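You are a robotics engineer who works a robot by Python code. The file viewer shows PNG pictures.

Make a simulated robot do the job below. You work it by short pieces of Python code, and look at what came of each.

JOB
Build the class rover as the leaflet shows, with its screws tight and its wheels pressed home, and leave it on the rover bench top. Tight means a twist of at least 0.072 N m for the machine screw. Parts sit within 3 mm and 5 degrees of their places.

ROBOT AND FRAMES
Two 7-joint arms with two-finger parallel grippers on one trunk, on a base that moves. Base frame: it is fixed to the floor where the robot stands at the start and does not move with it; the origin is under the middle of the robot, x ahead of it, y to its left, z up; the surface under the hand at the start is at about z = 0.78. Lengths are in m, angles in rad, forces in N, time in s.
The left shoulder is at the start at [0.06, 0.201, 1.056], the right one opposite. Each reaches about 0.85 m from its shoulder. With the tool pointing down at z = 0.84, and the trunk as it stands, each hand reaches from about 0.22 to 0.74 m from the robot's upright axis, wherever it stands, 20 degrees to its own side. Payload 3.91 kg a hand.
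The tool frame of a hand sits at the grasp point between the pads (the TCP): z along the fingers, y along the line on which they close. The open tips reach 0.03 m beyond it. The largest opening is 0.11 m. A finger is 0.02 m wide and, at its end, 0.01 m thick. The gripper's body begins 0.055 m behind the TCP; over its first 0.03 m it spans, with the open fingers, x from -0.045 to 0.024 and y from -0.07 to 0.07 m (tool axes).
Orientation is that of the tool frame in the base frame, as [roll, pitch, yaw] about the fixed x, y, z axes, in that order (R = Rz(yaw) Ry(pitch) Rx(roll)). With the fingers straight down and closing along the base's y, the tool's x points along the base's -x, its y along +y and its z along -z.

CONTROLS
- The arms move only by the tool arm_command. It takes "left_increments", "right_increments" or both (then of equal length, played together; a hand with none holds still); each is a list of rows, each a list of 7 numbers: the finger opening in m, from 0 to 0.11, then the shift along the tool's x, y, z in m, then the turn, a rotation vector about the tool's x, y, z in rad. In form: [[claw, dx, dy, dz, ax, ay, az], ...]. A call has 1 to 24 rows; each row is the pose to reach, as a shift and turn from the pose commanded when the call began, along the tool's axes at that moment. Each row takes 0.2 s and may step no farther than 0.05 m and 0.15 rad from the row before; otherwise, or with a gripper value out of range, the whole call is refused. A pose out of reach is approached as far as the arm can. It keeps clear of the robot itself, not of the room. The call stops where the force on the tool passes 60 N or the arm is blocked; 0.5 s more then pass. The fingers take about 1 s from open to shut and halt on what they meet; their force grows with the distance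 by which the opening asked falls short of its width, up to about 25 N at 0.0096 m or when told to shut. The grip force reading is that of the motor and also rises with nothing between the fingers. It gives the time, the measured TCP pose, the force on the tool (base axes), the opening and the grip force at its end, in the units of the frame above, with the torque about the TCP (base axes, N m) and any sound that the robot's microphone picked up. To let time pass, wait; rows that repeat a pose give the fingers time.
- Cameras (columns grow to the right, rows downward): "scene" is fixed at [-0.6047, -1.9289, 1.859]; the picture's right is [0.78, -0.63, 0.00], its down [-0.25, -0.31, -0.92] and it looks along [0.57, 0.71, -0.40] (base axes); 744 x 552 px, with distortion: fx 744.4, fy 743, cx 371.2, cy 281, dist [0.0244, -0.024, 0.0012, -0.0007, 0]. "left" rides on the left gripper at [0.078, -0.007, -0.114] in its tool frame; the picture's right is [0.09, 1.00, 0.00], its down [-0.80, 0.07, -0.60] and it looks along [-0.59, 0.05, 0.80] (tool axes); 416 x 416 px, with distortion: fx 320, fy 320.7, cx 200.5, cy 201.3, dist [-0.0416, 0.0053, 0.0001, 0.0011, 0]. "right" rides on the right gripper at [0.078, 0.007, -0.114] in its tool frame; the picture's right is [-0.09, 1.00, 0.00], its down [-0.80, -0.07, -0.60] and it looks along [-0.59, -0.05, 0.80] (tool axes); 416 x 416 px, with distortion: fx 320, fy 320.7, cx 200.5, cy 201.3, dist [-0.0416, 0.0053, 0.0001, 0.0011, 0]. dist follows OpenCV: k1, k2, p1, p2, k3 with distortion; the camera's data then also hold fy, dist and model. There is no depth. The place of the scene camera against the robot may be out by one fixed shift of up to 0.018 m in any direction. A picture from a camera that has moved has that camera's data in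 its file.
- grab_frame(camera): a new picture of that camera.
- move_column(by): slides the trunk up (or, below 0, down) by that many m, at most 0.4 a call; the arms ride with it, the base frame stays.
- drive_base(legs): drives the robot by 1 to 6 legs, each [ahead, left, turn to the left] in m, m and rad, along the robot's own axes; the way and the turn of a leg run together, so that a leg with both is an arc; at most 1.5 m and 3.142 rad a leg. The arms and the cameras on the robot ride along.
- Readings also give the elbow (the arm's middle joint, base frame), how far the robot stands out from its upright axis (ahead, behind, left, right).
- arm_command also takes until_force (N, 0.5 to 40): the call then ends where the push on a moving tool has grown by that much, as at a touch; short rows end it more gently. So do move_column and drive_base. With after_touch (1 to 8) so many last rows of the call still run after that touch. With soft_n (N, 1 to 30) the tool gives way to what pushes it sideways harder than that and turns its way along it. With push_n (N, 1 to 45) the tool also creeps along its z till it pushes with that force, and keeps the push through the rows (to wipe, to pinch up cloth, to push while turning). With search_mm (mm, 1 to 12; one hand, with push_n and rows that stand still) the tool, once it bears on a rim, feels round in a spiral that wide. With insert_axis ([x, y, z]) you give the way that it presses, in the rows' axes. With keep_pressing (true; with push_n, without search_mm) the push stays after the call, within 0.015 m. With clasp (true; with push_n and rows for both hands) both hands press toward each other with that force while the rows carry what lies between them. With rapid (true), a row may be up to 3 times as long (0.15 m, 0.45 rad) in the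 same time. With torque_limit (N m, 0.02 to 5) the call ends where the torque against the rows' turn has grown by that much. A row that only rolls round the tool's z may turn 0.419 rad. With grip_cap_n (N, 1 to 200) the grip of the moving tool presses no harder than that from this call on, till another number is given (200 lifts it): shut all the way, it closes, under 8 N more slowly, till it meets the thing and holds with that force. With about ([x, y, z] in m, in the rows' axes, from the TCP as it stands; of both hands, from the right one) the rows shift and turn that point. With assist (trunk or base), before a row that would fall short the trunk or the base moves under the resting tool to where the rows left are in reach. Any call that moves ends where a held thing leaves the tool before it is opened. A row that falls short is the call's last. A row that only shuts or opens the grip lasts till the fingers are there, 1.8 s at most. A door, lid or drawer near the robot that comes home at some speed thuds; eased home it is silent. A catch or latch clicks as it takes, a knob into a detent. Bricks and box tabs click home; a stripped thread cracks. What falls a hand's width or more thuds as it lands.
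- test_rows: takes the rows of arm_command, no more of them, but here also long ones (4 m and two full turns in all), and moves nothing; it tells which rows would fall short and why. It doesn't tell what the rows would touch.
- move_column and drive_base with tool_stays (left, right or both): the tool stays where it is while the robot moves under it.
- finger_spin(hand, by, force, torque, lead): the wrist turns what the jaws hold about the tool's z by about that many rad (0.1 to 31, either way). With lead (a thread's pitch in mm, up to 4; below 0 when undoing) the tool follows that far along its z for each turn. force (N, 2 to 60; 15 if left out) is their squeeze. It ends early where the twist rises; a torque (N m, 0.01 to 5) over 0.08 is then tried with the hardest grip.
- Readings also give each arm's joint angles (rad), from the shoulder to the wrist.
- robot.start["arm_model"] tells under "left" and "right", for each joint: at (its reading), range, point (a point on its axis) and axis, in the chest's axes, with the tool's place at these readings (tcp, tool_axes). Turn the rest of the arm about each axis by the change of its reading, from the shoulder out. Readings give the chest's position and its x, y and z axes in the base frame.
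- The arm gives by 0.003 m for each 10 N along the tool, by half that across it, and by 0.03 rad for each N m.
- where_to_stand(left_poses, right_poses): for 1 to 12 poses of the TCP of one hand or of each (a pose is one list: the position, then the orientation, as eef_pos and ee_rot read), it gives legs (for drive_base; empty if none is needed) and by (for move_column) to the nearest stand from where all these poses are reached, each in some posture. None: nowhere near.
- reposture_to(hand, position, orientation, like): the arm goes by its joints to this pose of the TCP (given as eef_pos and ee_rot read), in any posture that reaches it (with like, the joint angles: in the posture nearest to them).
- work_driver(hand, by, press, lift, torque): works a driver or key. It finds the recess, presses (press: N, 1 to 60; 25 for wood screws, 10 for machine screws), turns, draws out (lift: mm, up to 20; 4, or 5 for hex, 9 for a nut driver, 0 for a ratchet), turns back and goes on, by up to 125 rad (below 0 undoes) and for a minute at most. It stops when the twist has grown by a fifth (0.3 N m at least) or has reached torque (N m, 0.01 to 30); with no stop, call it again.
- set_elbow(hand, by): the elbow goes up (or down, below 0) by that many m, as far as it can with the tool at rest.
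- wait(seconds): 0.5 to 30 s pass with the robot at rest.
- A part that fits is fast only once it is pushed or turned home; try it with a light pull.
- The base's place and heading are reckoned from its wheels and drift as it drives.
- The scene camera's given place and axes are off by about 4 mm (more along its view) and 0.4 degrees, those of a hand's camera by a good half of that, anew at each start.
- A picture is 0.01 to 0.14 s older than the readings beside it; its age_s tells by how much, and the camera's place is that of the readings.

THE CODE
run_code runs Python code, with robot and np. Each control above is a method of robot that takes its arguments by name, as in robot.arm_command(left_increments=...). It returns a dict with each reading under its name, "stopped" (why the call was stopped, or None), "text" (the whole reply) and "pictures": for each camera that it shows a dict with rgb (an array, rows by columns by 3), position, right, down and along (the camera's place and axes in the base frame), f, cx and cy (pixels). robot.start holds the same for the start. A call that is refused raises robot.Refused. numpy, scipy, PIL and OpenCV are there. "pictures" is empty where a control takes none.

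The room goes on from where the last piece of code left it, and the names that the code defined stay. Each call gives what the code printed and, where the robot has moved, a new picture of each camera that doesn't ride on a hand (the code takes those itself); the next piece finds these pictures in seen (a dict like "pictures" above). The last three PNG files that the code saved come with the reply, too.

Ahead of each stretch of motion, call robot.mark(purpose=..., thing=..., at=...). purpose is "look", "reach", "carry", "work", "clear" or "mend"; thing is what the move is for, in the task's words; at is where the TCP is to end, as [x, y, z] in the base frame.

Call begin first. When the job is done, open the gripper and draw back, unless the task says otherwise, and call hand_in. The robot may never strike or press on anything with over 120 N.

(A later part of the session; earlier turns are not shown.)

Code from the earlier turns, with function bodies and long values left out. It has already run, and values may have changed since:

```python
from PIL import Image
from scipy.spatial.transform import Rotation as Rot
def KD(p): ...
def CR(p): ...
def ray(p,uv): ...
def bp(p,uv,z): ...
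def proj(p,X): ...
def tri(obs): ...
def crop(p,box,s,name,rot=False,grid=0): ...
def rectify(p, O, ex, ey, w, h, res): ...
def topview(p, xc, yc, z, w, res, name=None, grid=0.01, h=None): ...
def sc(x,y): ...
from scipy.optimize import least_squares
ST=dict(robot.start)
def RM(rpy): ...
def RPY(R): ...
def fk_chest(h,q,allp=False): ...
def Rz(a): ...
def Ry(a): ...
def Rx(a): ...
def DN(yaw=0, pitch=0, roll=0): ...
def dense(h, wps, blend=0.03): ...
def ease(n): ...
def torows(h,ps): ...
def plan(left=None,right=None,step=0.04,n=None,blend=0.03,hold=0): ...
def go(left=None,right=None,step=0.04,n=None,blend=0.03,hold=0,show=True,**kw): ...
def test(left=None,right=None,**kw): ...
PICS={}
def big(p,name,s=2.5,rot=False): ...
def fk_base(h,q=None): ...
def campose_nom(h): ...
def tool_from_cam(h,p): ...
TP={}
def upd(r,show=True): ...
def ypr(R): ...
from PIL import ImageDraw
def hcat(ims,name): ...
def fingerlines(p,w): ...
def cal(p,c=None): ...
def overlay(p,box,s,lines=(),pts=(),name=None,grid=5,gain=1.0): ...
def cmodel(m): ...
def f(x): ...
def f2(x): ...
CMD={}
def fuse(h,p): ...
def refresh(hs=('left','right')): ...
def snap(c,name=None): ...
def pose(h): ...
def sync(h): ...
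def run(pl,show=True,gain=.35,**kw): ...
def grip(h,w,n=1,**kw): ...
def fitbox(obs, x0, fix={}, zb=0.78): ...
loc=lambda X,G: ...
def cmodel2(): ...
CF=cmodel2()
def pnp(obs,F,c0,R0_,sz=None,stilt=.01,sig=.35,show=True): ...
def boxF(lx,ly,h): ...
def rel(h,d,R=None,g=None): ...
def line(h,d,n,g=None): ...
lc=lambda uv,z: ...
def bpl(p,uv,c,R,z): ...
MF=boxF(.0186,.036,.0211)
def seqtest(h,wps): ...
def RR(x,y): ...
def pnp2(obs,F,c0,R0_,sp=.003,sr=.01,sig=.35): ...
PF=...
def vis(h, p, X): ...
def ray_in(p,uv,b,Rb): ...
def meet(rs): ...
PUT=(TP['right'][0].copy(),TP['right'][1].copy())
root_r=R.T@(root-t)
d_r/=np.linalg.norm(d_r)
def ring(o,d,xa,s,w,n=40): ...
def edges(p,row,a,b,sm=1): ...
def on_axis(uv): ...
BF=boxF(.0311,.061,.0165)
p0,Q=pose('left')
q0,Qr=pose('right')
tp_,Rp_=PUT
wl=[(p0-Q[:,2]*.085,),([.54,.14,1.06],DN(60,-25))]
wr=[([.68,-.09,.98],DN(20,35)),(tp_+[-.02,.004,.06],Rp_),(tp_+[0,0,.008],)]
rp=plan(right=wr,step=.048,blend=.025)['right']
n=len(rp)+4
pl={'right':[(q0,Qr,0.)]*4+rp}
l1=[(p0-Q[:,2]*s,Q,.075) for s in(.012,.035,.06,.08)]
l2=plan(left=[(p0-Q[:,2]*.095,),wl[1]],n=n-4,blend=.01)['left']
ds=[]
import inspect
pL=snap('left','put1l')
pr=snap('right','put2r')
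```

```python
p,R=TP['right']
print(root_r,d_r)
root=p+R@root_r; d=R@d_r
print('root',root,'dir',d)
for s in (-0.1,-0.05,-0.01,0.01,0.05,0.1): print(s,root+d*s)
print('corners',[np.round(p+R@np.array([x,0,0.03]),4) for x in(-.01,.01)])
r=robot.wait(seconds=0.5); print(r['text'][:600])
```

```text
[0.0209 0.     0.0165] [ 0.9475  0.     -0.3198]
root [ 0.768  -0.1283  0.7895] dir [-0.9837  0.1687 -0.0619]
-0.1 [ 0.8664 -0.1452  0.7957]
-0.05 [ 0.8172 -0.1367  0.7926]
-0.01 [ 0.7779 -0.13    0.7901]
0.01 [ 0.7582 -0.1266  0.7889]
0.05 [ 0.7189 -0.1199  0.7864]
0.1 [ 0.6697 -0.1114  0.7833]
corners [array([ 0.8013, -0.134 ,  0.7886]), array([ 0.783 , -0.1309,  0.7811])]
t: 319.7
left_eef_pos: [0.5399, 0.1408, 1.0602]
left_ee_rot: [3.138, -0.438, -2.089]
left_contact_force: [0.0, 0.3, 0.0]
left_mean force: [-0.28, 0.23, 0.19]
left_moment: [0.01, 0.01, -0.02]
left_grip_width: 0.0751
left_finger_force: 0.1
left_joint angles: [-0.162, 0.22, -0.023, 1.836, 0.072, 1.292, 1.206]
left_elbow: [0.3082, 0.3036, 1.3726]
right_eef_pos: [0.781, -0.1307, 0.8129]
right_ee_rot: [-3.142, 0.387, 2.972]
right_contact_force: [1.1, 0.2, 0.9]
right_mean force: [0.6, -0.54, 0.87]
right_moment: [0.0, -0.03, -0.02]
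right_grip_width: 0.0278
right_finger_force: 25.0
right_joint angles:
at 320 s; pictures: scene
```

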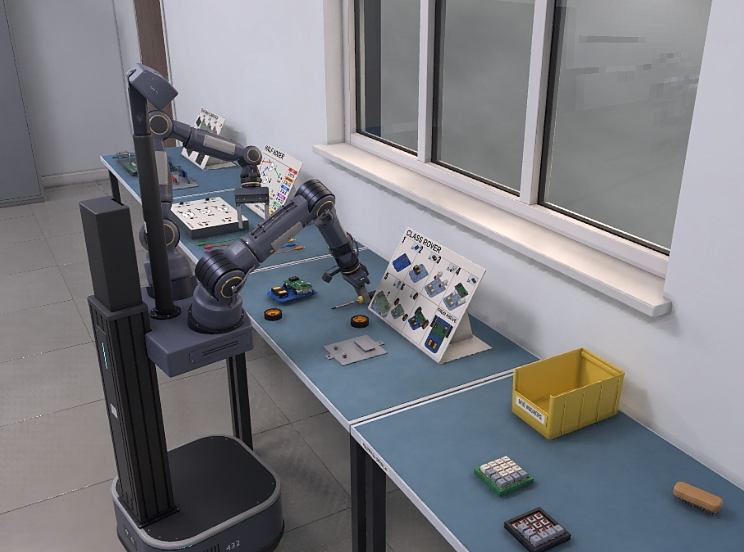

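```python
robot.mark(purpose='clear',thing='screwdriver',at=[0.760,-0.128,0.87])
r=grip('right',0.043)
pr=snap('right','put3r'); big(pr,'a.png',2)
print(list(PICS.keys()))
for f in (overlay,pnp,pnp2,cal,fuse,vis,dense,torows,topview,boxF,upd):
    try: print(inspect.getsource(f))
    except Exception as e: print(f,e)
print(CF); print(PF); print(MF); print(BF)
```

```text
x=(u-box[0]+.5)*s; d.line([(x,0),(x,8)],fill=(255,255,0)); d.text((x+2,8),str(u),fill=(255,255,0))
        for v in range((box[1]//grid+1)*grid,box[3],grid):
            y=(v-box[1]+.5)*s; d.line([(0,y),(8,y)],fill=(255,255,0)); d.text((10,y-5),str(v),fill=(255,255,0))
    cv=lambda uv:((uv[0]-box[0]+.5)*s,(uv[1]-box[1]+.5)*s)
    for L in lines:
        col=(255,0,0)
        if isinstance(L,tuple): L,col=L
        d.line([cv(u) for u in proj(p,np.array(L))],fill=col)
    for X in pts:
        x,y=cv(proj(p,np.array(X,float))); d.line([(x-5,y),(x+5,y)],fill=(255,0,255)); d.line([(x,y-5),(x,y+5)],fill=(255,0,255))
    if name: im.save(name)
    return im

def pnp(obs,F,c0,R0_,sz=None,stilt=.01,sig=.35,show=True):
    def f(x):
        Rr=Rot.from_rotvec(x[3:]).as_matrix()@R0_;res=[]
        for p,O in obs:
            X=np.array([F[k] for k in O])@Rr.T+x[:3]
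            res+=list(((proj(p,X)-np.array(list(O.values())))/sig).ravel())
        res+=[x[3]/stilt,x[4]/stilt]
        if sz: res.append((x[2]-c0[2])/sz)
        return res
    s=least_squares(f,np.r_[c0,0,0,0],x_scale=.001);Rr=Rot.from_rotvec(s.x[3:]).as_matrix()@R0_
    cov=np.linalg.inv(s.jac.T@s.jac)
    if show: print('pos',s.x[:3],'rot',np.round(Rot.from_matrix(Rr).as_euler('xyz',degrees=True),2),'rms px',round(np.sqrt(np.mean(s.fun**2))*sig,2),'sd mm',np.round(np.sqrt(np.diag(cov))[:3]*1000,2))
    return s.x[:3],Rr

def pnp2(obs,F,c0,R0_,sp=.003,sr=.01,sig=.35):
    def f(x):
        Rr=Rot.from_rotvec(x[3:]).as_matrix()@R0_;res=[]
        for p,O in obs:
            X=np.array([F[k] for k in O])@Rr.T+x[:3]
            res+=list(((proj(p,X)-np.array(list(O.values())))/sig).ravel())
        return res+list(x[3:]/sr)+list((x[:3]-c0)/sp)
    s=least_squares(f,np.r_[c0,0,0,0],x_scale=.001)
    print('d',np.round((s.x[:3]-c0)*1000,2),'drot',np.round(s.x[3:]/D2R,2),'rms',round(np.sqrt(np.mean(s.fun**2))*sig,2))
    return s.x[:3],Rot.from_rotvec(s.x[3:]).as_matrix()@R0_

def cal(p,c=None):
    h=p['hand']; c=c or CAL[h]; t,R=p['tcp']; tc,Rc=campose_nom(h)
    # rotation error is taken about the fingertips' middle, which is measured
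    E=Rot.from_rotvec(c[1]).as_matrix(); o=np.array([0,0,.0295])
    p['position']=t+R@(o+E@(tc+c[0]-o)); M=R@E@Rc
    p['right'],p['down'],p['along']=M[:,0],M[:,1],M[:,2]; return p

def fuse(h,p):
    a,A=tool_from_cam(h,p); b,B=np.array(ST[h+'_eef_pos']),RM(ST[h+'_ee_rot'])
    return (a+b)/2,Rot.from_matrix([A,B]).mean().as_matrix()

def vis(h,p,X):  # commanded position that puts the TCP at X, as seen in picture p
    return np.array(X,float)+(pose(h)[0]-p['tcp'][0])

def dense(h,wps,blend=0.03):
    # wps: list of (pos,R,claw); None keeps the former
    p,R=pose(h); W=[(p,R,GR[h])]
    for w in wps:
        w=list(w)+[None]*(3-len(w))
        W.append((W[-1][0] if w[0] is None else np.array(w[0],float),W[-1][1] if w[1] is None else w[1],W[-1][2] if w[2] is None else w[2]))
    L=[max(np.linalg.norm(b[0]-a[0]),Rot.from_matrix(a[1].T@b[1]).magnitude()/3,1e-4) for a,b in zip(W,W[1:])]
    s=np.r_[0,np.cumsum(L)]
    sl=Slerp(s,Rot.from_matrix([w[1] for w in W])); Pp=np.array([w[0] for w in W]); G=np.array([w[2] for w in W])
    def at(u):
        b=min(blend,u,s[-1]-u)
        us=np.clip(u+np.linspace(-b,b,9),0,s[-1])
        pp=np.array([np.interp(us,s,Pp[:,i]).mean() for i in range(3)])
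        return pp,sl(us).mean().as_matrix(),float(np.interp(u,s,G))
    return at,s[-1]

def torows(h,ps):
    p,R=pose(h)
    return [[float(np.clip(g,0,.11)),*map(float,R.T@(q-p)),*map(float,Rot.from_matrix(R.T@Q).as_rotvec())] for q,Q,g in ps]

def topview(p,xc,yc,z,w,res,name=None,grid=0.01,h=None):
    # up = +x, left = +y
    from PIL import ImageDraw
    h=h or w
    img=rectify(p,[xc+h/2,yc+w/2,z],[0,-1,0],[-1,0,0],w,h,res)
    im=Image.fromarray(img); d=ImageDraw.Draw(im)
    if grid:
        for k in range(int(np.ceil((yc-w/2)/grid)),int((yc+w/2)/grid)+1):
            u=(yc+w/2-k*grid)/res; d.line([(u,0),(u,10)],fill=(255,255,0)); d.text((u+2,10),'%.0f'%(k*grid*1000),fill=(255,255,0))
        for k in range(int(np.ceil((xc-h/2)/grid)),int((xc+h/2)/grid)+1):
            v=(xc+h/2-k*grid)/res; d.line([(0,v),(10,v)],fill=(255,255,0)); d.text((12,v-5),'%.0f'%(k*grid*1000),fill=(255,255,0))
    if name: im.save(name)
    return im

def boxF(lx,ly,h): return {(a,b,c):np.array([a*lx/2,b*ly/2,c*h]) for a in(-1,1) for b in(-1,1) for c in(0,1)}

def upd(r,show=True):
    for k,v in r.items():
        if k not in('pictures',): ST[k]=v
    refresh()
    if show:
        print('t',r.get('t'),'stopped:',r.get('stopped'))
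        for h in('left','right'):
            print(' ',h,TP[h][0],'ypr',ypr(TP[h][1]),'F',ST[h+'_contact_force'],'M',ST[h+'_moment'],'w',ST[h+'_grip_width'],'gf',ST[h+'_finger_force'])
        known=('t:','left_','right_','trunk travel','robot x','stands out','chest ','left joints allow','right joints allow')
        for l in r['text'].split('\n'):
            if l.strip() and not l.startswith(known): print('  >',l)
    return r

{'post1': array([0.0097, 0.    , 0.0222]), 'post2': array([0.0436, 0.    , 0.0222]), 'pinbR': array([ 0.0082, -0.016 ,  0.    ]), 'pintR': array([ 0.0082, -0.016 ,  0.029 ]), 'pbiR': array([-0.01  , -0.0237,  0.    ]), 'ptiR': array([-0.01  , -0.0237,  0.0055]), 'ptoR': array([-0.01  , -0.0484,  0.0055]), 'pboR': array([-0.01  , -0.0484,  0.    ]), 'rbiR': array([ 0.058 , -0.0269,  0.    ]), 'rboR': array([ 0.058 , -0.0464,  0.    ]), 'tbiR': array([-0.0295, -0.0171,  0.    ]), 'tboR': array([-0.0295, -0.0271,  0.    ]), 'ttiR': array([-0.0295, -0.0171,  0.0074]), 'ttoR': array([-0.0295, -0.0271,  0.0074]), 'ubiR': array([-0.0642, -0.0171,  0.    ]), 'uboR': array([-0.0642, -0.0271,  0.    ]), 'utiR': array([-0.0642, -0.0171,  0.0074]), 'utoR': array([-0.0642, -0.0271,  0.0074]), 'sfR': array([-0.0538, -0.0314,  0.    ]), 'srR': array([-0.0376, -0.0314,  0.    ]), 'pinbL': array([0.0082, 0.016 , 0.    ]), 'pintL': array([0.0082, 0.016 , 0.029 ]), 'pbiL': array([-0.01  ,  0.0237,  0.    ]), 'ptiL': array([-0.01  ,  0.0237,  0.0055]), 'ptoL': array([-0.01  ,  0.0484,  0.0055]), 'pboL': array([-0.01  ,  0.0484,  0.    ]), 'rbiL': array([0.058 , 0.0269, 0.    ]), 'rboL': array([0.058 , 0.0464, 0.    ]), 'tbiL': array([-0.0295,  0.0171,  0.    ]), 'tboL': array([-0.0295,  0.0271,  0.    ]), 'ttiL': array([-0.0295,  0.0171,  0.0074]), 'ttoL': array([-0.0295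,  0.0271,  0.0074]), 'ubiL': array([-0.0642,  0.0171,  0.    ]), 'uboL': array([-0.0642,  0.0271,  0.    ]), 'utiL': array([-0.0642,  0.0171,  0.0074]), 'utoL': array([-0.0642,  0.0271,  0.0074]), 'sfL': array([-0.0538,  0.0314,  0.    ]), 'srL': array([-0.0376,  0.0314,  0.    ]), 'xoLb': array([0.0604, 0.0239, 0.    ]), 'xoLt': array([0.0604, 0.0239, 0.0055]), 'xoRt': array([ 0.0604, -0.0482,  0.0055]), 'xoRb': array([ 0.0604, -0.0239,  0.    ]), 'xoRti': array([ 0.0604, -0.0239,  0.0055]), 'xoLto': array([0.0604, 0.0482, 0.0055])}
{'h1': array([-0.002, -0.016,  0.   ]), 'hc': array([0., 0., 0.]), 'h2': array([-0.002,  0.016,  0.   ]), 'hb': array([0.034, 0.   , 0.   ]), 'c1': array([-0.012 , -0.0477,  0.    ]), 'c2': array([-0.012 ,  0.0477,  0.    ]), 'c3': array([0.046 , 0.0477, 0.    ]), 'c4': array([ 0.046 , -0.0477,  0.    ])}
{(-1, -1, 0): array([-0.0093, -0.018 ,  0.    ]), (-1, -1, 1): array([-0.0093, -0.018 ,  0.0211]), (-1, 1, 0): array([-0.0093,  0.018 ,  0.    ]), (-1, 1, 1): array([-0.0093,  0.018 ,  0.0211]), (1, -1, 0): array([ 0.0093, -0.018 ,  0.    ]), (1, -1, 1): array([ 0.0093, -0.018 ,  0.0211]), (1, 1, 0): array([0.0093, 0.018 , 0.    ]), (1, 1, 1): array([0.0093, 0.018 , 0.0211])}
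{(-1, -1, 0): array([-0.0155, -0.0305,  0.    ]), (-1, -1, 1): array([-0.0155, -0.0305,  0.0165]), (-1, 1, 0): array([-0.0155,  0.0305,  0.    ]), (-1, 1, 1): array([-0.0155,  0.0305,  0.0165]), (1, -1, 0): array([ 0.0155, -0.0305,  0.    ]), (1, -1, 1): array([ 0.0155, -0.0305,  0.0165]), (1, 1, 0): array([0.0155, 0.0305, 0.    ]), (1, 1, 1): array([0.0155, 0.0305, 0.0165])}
at 320 s; pictures: scene, a.png
```

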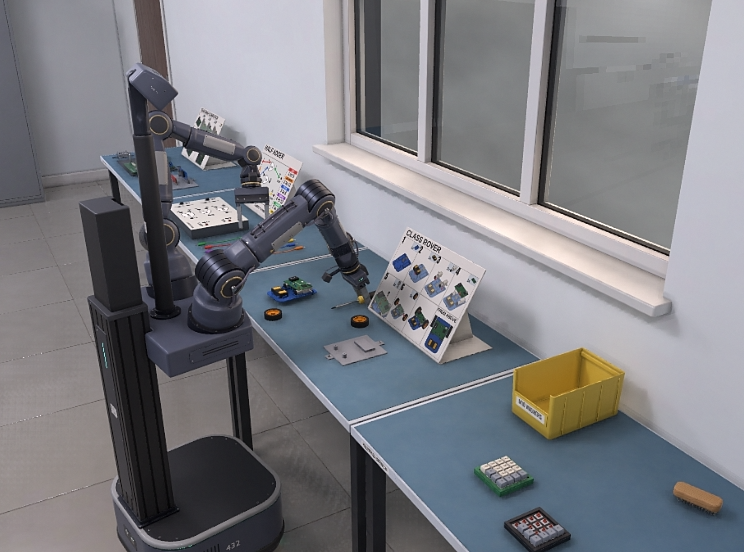

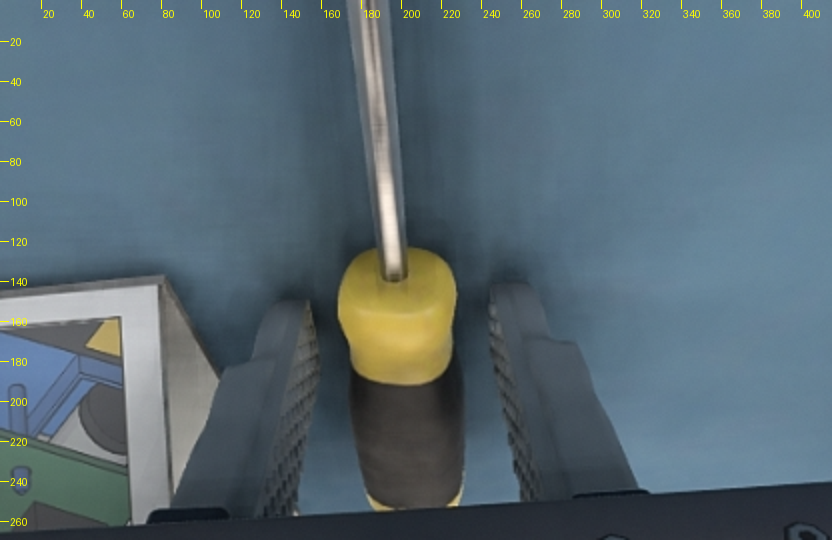

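```python
W1=np.array([0.505,-0.035,0.795]); W2=np.array([0.69,-0.25,0.795])
for nm,Wc in(('w1',W1),('w2',W2)):
    L=[]
    for k,p in PICS.items():
        if 'hand' not in p: continue
        d=Wc-np.array(p['position'])
        if d@np.array(p['along'])<0.05: continue
        uv=proj(p,Wc)
        if 10<uv[0]<405 and 5<uv[1]<250: L.append((round(np.linalg.norm(d),3),k,np.round(uv)))
    print(nm,sorted(L,key=lambda a:a[0])[:14])
print(list(PICS.keys()))
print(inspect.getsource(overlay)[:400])
```

```text
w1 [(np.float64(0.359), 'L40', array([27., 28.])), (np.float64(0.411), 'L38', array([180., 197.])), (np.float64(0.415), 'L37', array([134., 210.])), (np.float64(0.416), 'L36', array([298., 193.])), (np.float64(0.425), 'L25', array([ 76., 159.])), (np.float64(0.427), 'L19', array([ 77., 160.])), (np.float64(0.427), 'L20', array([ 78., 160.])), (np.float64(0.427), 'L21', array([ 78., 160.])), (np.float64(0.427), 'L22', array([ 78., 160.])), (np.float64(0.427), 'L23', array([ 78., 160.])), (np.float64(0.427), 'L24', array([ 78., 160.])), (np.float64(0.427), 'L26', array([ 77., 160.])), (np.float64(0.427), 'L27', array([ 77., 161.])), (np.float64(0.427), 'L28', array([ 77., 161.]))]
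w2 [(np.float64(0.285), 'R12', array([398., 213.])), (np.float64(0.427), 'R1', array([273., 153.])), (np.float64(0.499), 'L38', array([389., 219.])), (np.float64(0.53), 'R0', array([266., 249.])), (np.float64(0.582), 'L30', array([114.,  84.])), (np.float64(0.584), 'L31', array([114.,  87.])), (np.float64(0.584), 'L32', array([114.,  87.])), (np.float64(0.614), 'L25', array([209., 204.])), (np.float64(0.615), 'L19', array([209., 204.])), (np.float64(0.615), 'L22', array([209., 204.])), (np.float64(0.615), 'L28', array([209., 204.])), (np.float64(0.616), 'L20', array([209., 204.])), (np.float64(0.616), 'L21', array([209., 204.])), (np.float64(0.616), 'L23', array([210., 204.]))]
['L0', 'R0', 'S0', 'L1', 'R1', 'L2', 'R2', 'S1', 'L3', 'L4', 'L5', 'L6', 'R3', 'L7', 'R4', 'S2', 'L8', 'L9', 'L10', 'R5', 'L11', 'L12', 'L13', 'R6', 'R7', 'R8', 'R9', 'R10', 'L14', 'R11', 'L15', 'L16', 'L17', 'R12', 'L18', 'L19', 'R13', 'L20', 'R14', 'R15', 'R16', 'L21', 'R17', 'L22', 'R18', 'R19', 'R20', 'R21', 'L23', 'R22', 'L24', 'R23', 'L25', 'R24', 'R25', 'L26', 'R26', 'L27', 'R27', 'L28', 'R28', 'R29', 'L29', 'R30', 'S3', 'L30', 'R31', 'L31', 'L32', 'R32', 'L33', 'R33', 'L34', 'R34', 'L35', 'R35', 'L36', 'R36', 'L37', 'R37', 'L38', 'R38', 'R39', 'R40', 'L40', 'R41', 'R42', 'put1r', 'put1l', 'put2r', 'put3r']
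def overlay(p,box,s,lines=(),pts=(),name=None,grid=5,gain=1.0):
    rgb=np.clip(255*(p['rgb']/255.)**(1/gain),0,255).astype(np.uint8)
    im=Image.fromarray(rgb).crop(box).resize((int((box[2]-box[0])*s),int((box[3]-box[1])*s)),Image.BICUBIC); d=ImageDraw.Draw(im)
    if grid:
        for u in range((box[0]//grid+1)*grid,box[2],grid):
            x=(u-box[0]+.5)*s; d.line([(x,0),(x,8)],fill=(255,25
at 320 s; pictures: none, as the robot has not moved
```

```python
def circ(c,r,ax=(0,0,1),n=48):
    ax=np.array(ax,float); ax/=np.linalg.norm(ax); u=np.cross(ax,[1,0,0] if abs(ax[0])<.9 else [0,1,0]); u/=np.linalg.norm(u); v=np.cross(ax,u)
    t=np.linspace(0,2*np.pi,n+1); return np.array(c,float)+r*(np.outer(np.cos(t),u)+np.outer(np.sin(t),v))
def crop_at(p,X,half,s,lines=(),gain=1.3,pts=()):
    uv=proj(p,np.array(X,float)); b=(int(uv[0]-half),int(uv[1]-half),int(uv[0]+half),int(uv[1]+half)); return overlay(p,b,s,lines,pts,None,10,gain)
ims=[]
for k in('put1l','L38','L25'):
    p=PICS[k]; ims.append(crop_at(p,W1,40,6,[circ([W1[0],W1[1],z],.028) for z in(0.78,0.796)]))
hcat(ims).save('a.png') if hcat(ims) is not None else None
ims=[]
for k in('R12','R1','L25'):
    p=PICS[k]; ims.append(crop_at(p,W2,40,6,[circ([W2[0],W2[1],z],.028) for z in(0.78,0.796)]))
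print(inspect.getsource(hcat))
hcat(ims).save('b.png')
```

```text
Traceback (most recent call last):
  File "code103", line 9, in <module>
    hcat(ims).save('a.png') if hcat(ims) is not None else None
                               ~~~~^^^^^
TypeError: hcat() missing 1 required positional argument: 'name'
at 320 s; pictures: none, as the robot has not moved
```

```python
hcat([crop_at(PICS[k],W1,40,6,[circ([W1[0],W1[1],z],.028) for z in(0.78,0.796)]) for k in('put1l','L38','L25')],'a.png')
hcat([crop_at(PICS[k],W2,40,6,[circ([W2[0],W2[1],z],.028) for z in(0.78,0.796)]) for k in('R12','R1','L25')],'b.png')
print(PICS['put1l']['position'], PICS['put1l']['along'])
```

```text
[0.5345 0.1166 1.1964] [ 0.0486  0.1967 -0.9793]
at 320 s; pictures: a.png, b.png
```

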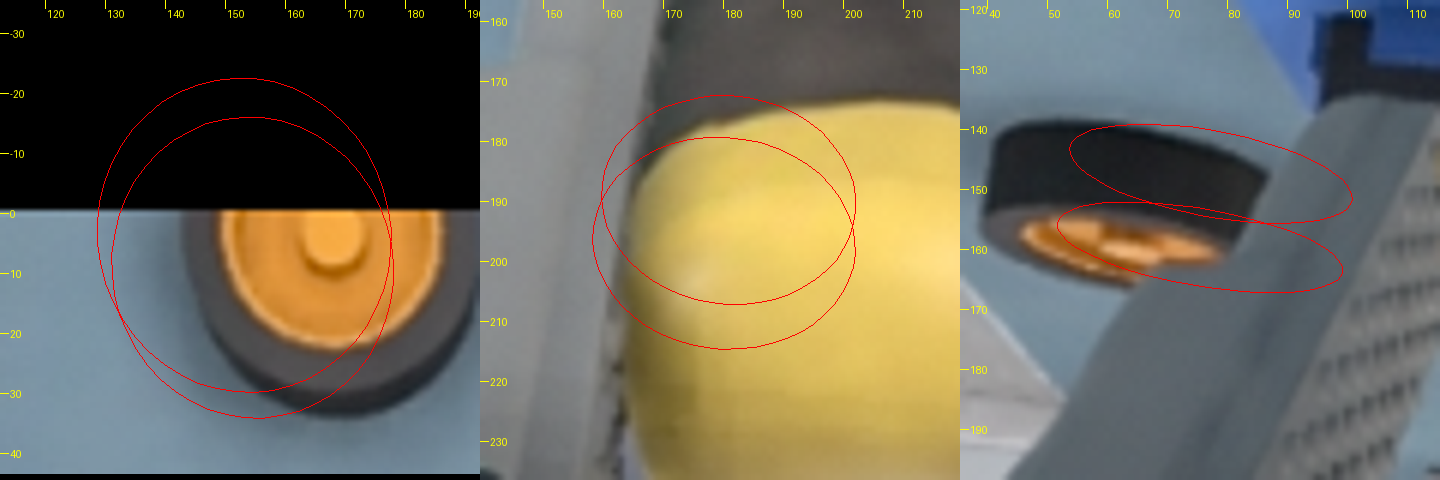

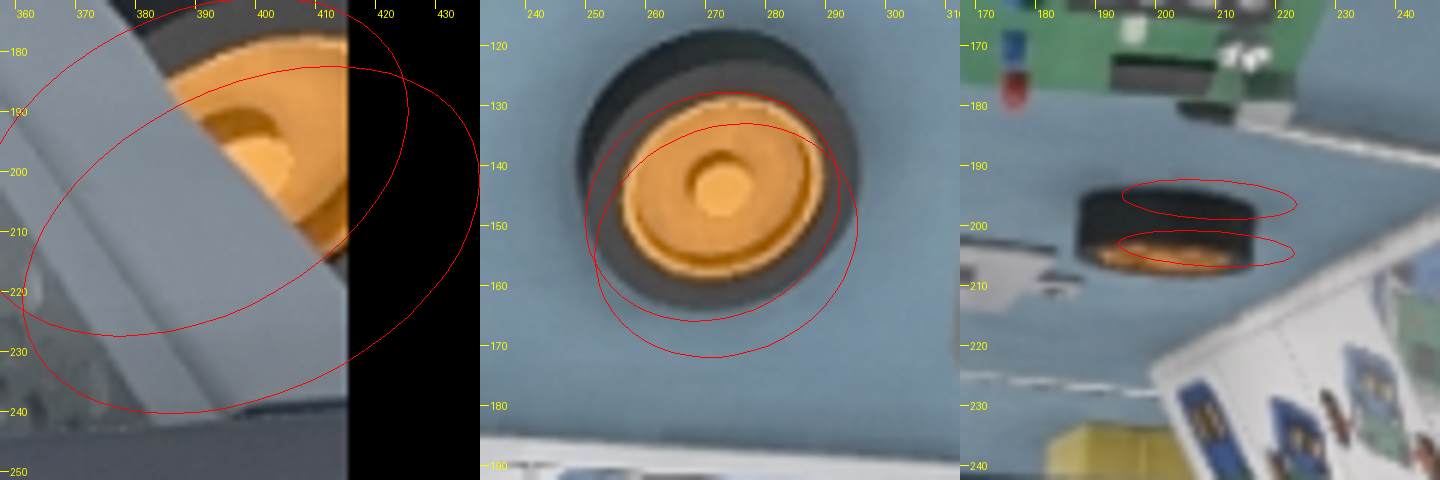

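```python
print(tri([(PICS['put1l'],(168,3.5)),(PICS['L25'],(64,160))]))
print(tri([(PICS['R12'],(399.5,199.5)),(PICS['R1'],(272.8,143.8)),(PICS['L25'],(201,205.5))]))
a=bp(PICS['put1l'],(168,3.5),0.797); b=bp(PICS['R1'],(272.8,143.8),0.797); print(a,b)
W1=a;W2=b
hcat([crop_at(PICS[k],Wc,35,7,[circ([Wc[0],Wc[1],z],.0285) for z in(0.78,0.797)]) for k,Wc in(('put1l',W1),('L25',W1),('R1',W2))],'a.png')
```

```text
(array([ 0.4913, -0.028 ,  0.7988]), array([0.0016, 0.0016]))
(array([ 0.675 , -0.2521,  0.7987]), array([0.001 , 0.0002, 0.0011]))
[ 0.4896 -0.028   0.797 ] [ 0.6758 -0.2516  0.797 ]
at 320 s; pictures: a.png
```

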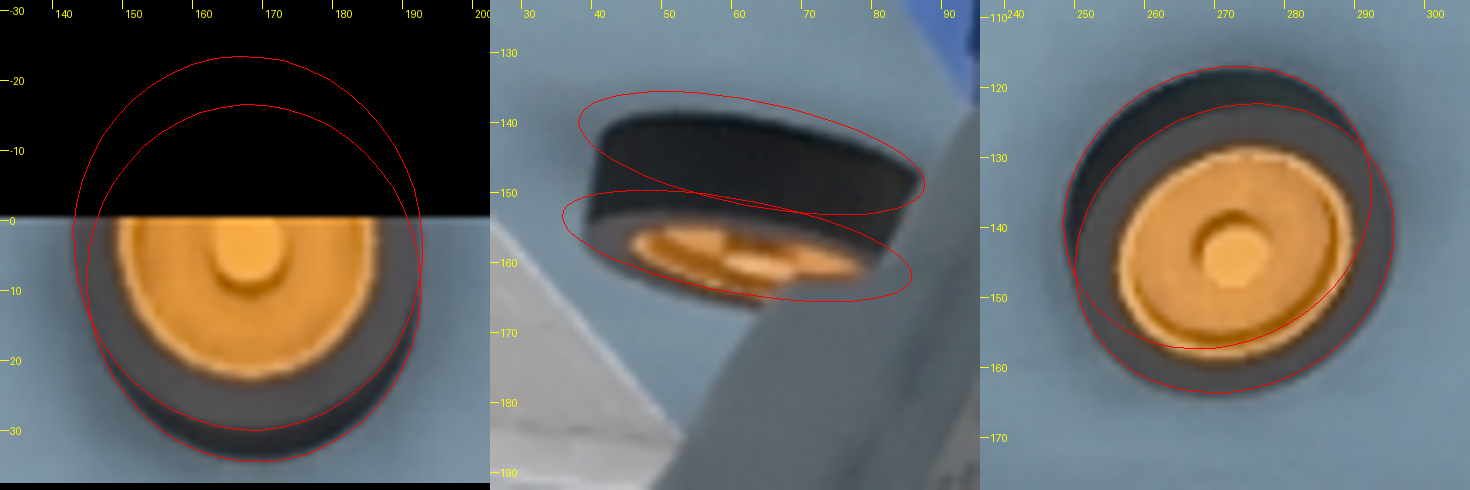

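```python
ks=['R5','R6','R7','R8','R9','R10','R11','L14','L15','L16','L17','L18','R12','R13','R14','L19','L20','L21','L22','L23']
M=Image.new('RGB',(416*5,270*4))
for i,k in enumerate(ks):
    im=Image.fromarray(PICS[k]['rgb']).crop((0,0,416,270)); ImageDraw.Draw(im).text((5,5),k,fill=(255,255,0)); M.paste(im,(416*(i%5),270*(i//5)))
M.save('a.png')
```

```text
at 320 s; pictures: none, as the robot has not moved
```

```python
import os
print(os.path.getsize('a.png'))
M.crop((0,0,2080,540)).resize((1560,405)).save('b.png'); M.crop((0,540,2080,1080)).resize((1560,405)).save('c.png')
```

```text
2532654
at 320 s; pictures: b.png, c.png
```

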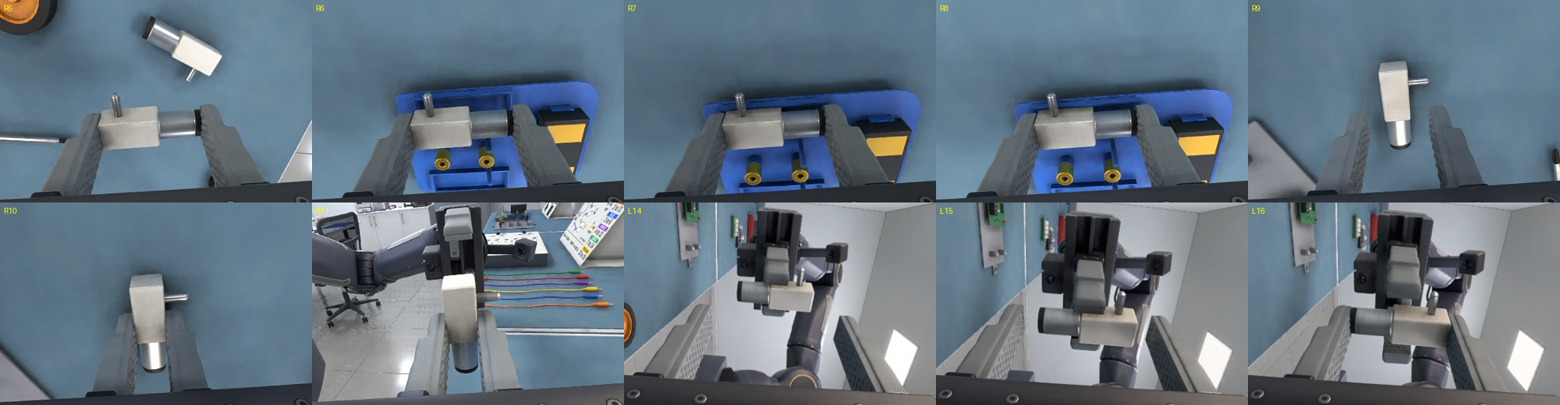

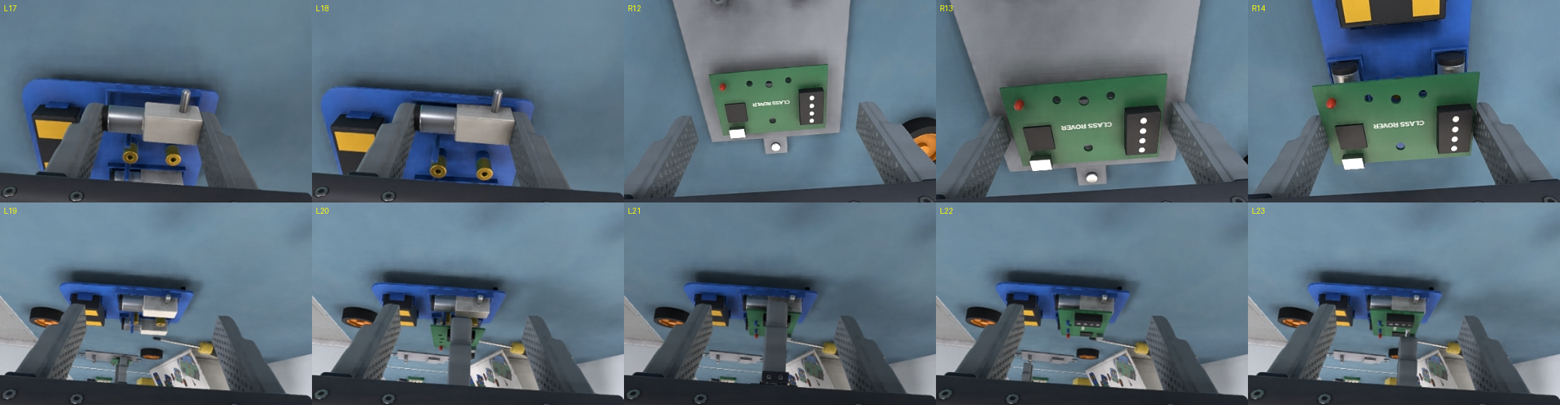

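```python
hcat([overlay(PICS['R10'],(205,105,265,145),8,gain=1.2),overlay(PICS['R7'],(130,110,180,165),8,gain=1.2),overlay(PICS['L18'],(305,110,360,165),8,gain=1.2)],'a.png')
overlay(PICS['L22'],(65,85,275,175),7,name='b.png',gain=1.8,grid=10)
print(PICS['L22']['position'],PICS['L22']['tcp'][0],ypr(PICS['L22']['tcp'][1]))
```

```text
[0.6397 0.3512 0.9164] [0.6472 0.2163 0.8848] [-89.87  41.89  -0.19]
at 320 s; pictures: a.png, b.png
```

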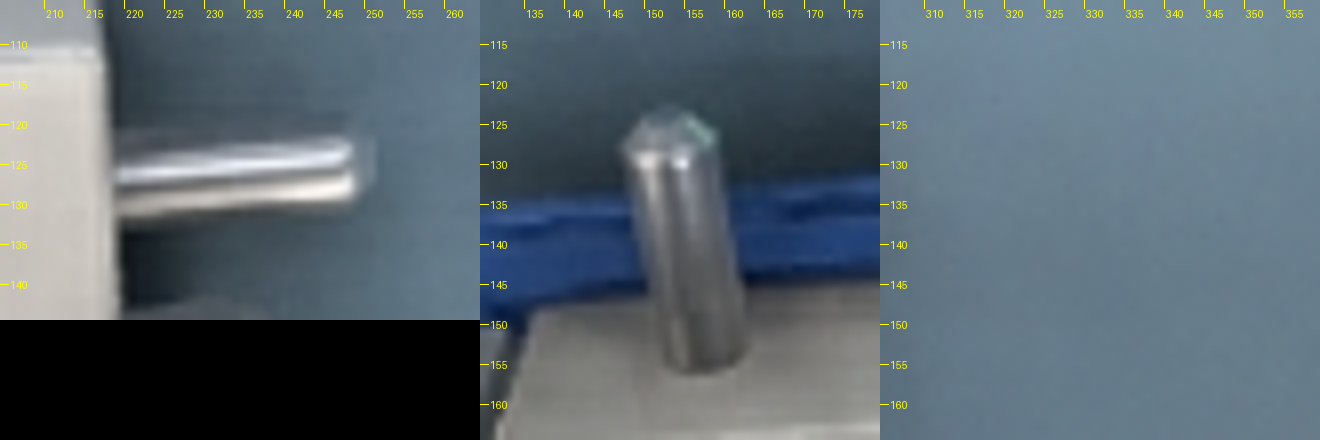

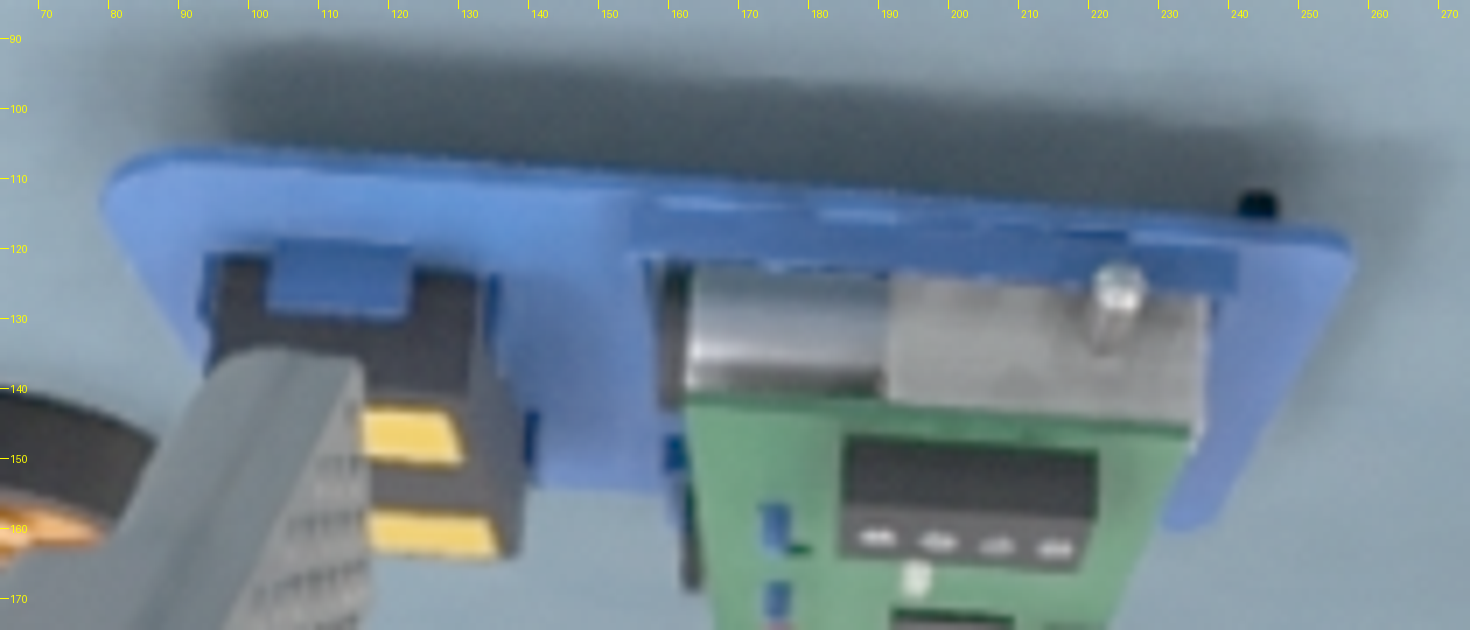

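```python
W1=np.array([0.490,-0.028,0.781]); W2=np.array([0.6755,-0.252,0.781])
CORN=np.array([-0.01,0,0.03])
def at_corner(X,R): return np.array(X,float)-R@CORN
p,R=pose('right')
for yaw in (110,120,135):
    Rp=DN(yaw,-45); Pp=at_corner(W2+[0,0,.003],Rp)
    Rm=DN(90,45); Pm=at_corner([0.667,0.012,0.812],Rm)
    print(yaw,Pp,Pm)
    seqtest('right',[(p-0.05*R[:,2],R,.043),((0.70,-0.15,0.90),DN(30,5),.06),((0.675,-0.21,0.89),DN(85,-25),.075),(Pp+[0,0,.05],Rp,.075),(Pp,Rp,.075),(Pp+[0,0,.06],Rp,0.05),((0.667,-0.12,0.88),DN(100,0),.05),(Pm+[0,-.04,.03],Rm,.05),(Pm,Rm,.05)])
Rh=DN(90,-45); Ph=at_corner([0.6487,0.0665,0.812],Rh); print(Ph)
Rp1=DN(110,-45); Pp1=at_corner(W1+[0,0,.003],Rp1); Rm1=DN(-90,45); Pm1=at_corner([0.667,0.121,0.812],Rm1)
seqtest('left',[(Ph+[0,.02,.05],Rh,.075),(Ph,Rh,.075),(Ph+[0,.02,.05],Rh,.075),(Pp1+[0,0,.06],Rp1,.075),(Pp1,Rp1,.075),(Pp1+[0,0,.08],Rp1,.05),((0.56,0.10,0.92),DN(10,0,-40),.05),(Pm1+[0,.04,.04],Rm1,.05),(Pm1,Rm1,.05)])
```

```text
110 [ 0.6707 -0.2387  0.8123] [ 0.667  -0.0163  0.8261]
right every row is in reach
120 [ 0.6684 -0.2398  0.8123] [ 0.667  -0.0163  0.8261]
right every row is in reach
135 [ 0.6655 -0.242   0.8123] [ 0.667  -0.0163  0.8261]
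right every row is in reach
[0.6487 0.0806 0.8403]
left every row is in reach
at 320 s; pictures: scene
```

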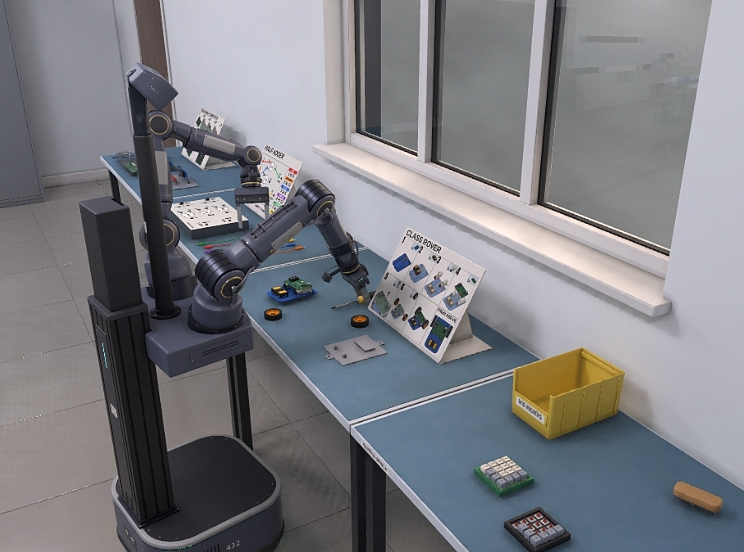

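```python
p,R=pose('right')
q=p-0.06*R[:,2]+np.array([-0.012,0,0.005])
robot.mark(purpose='clear',thing='screwdriver',at=[float(x) for x in q])
go(right=[(p-0.025*R[:,2],R,.043),(q,R,.043)],step=.03,blend=.01)
pr=snap('right','put4r')
Rp=DN(120,-45); Pp=at_corner(W2+[0,0,.003],Rp)
wr=[((0.70,-0.15,0.90),DN(25,8),.055),((0.672,-0.20,0.895),DN(80,-22),.075),(Pp+[-0.004,0.007,.05],Rp,.075)]
wl=[((0.63,0.115,0.96),DN(85,-42),.075),(Ph+[0,.015,.05],Rh,.075)]
pl=plan(wl,wr,step=.049)
rows=np.array(torows('right',pl['right'])); print(len(rows))
Rs=[pose('right')[1]]+[x[1] for x in pl['right']]; print(max(Rot.from_matrix(a.T@b).magnitude() for a,b in zip(Rs,Rs[1:])))
print(robot.test_rows(left_increments=torows('left',pl['left']),right_increments=torows('right',pl['right']))['text'])
big(pr,'a.png',2)
```

```text
t 321.6 stopped: None
  left [0.5397 0.141  1.0599] ypr [ 60.18 -25.13   0.17] F [-0.3, -0.1, 0.3] M [0.02, -0.01, 0.0] w 0.0751 gf 0.1
  right [ 0.7451 -0.1272  0.8735] ypr [-9.62 22.16  0.01] F [-0.1, -0.1, -0.9] M [0.01, 0.0, -0.01] w 0.0428 gf 0.0
  err right [-1.   0.3  0.4] [ 0.   -0.01  0.15]
20
0.14450993208496093
every row is in reach
at 322 s; pictures: scene, a.png
```

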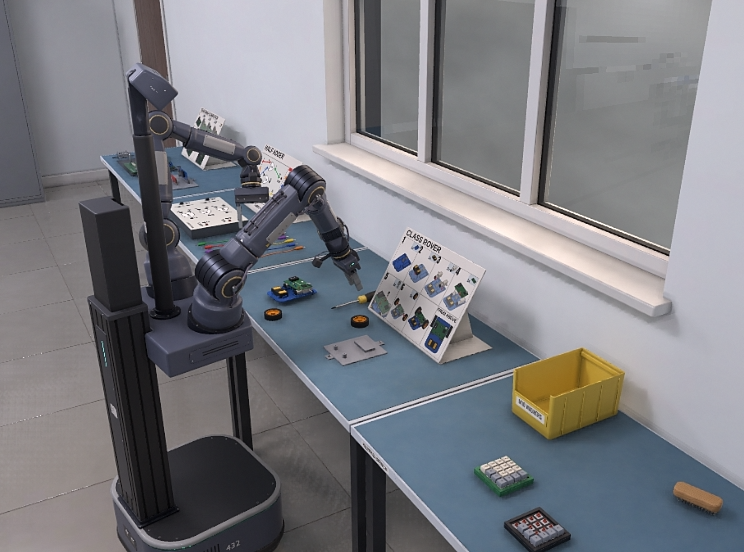

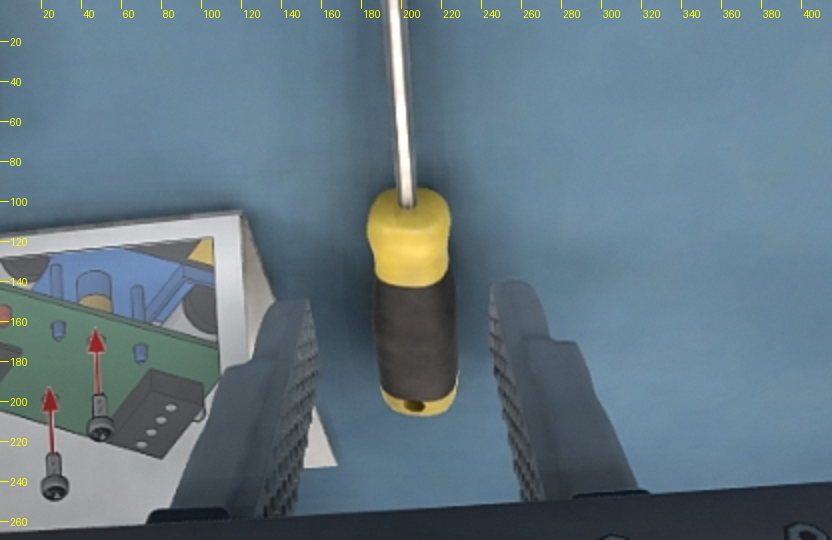

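```python
robot.mark(purpose='reach',thing='wheel',at=[float(x) for x in Pp])
r=run(pl)
pr=snap('right','W2a'); pL=snap('left','Ha')
big(pr,'a.png',2); big(pL,'b.png',2)
print(ST['right_joint angles'],ST['left_joint angles'])
```

```text
t 326.1 stopped: None
  left [0.649  0.0961 0.8906] ypr [ 89.89 -44.9   -0.33] F [0.5, 0.0, 0.8] M [0.0, 0.0, -0.03] w 0.0751 gf 0.0
  right [ 0.6643 -0.2323  0.8626] ypr [119.98 -45.02   0.14] F [0.4, -0.1, 0.1] M [0.02, 0.02, 0.02] w 0.0747 gf 0.2
  err left [0.3 0.4 0.3] [ 0.1  -0.33 -0.11]
  err right [-0.1  0.5  0.3] [-0.09  0.11 -0.02]
[0.023, 0.904, 0.286, 1.922, -1.707, 1.255, -0.599] [0.131, 0.749, 0.028, 1.761, 0.613, 0.773, 0.984]
at 326 s; pictures: scene, a.png, b.png
```

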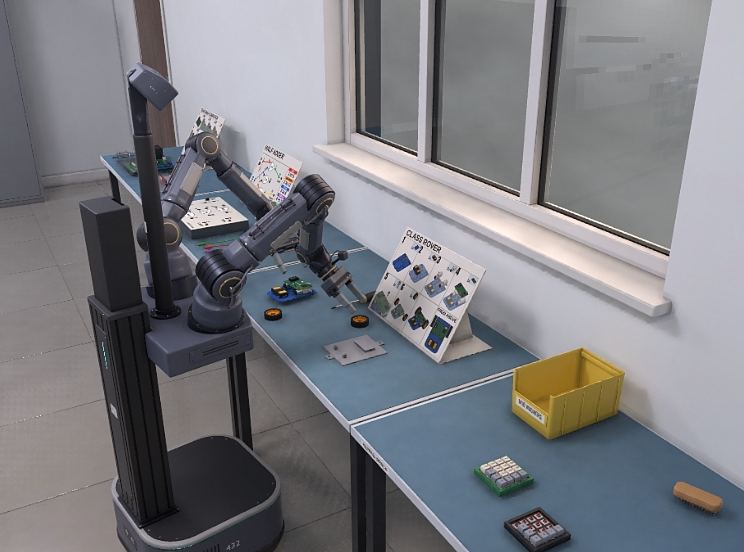

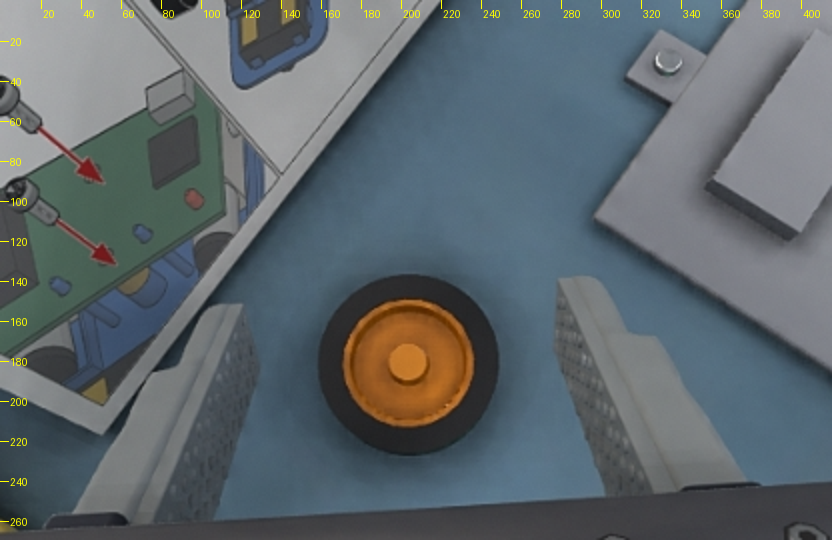

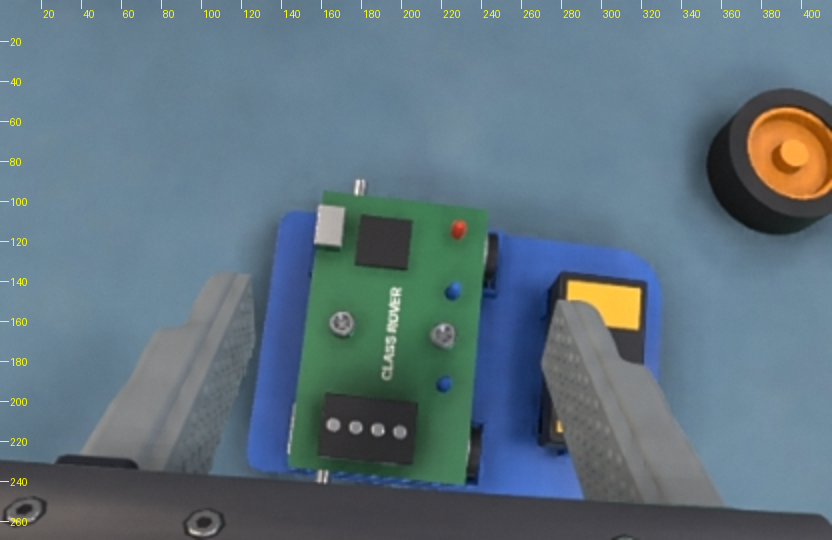

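```python
from scipy.ndimage import map_coordinates, gaussian_filter
def edgepts(p,c,r,ax,chan,sign,ts,half=0.003,n=61):
    # edge points near a 3D circle; chan: function rgb->scalar; sign: +1 rising outward
    img=gaussian_filter(chan(p['rgb'].astype(float)),0.6)
    ax=np.array(ax,float); ax/=np.linalg.norm(ax); u=np.cross(ax,[1,0,0] if abs(ax[0])<.9 else [0,1,0]); u/=np.linalg.norm(u); v=np.cross(ax,u)
    out=[]
    for t in ts:
        d=np.cos(t)*u+np.sin(t)*v; rr=np.linspace(r-half,r+half,n); uv=proj(p,np.array(c)+np.outer(rr,d))
        s=map_coordinates(img,[uv[:,1],uv[:,0]],order=3,mode='nearest'); g=sign*np.gradient(s); i=np.argmax(g)
        if 2<i<n-3:
            w=np.clip(g-0.5*g[i],0,None); lo=i; hi=i
            while lo>0 and w[lo-1]>0: lo-=1
            while hi<n-1 and w[hi+1]>0: hi+=1
            k=(w[lo:hi+1]*np.arange(lo,hi+1)).sum()/w[lo:hi+1].sum()
            out.append([np.interp(k,np.arange(n),uv[:,0]),np.interp(k,np.arange(n),uv[:,1]),g[i]])
    return np.array(out)
def fitcirc_z(p,E,z):
    X=np.array([bp(p,e[:2],z) for e in E])[:,:2]
    s=least_squares(lambda a:np.linalg.norm(X-a[:2],axis=1)-a[2],np.r_[X.mean(0),.02],loss='soft_l1',f_scale=.0002,x_scale=.001)
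    return s.x,np.std(s.fun)
org=lambda a:a[...,0]-a[...,2]; gray=lambda a:a.mean(-1)
p=PICS['W2a']; c=bp(p,(203.5,180),0.797); print(c,p['position'])
ts=np.linspace(0,2*np.pi,72,endpoint=False)
E1=edgepts(p,c,.0283,(0,0,1),gray,1,ts); E2=edgepts(p,c,.0205,(0,0,1),org,-1,ts)
for z in(.795,.797,.799): print(z,fitcirc_z(p,E1,z),fitcirc_z(p,E2,z))
pL=PICS['Ha']
hcat([crop_at(p,c,55,7,[circ(c,.0283),circ(c,.0205)]),overlay(pL,(135,80,255,250),4.5,gain=1.3,grid=10)],'a.png')
```

```text
[ 0.6758 -0.2508  0.797 ] [ 0.6478 -0.2167  0.9944]
0.795 (array([ 0.6759, -0.2507,  0.0291]), np.float64(0.00031892823417756987)) (array([ 0.6759, -0.2508,  0.0208]), np.float64(6.233914485093001e-05))
0.797 (array([ 0.6756, -0.2504,  0.0288]), np.float64(0.0003156089086578564)) (array([ 0.6756, -0.2505,  0.0206]), np.float64(6.171364158018421e-05))
0.799 (array([ 0.6753, -0.25  ,  0.0285]), np.float64(0.00031229140878884237)) (array([ 0.6753, -0.2501,  0.0203]), np.float64(6.108814676466547e-05))
at 326 s; pictures: a.png
```

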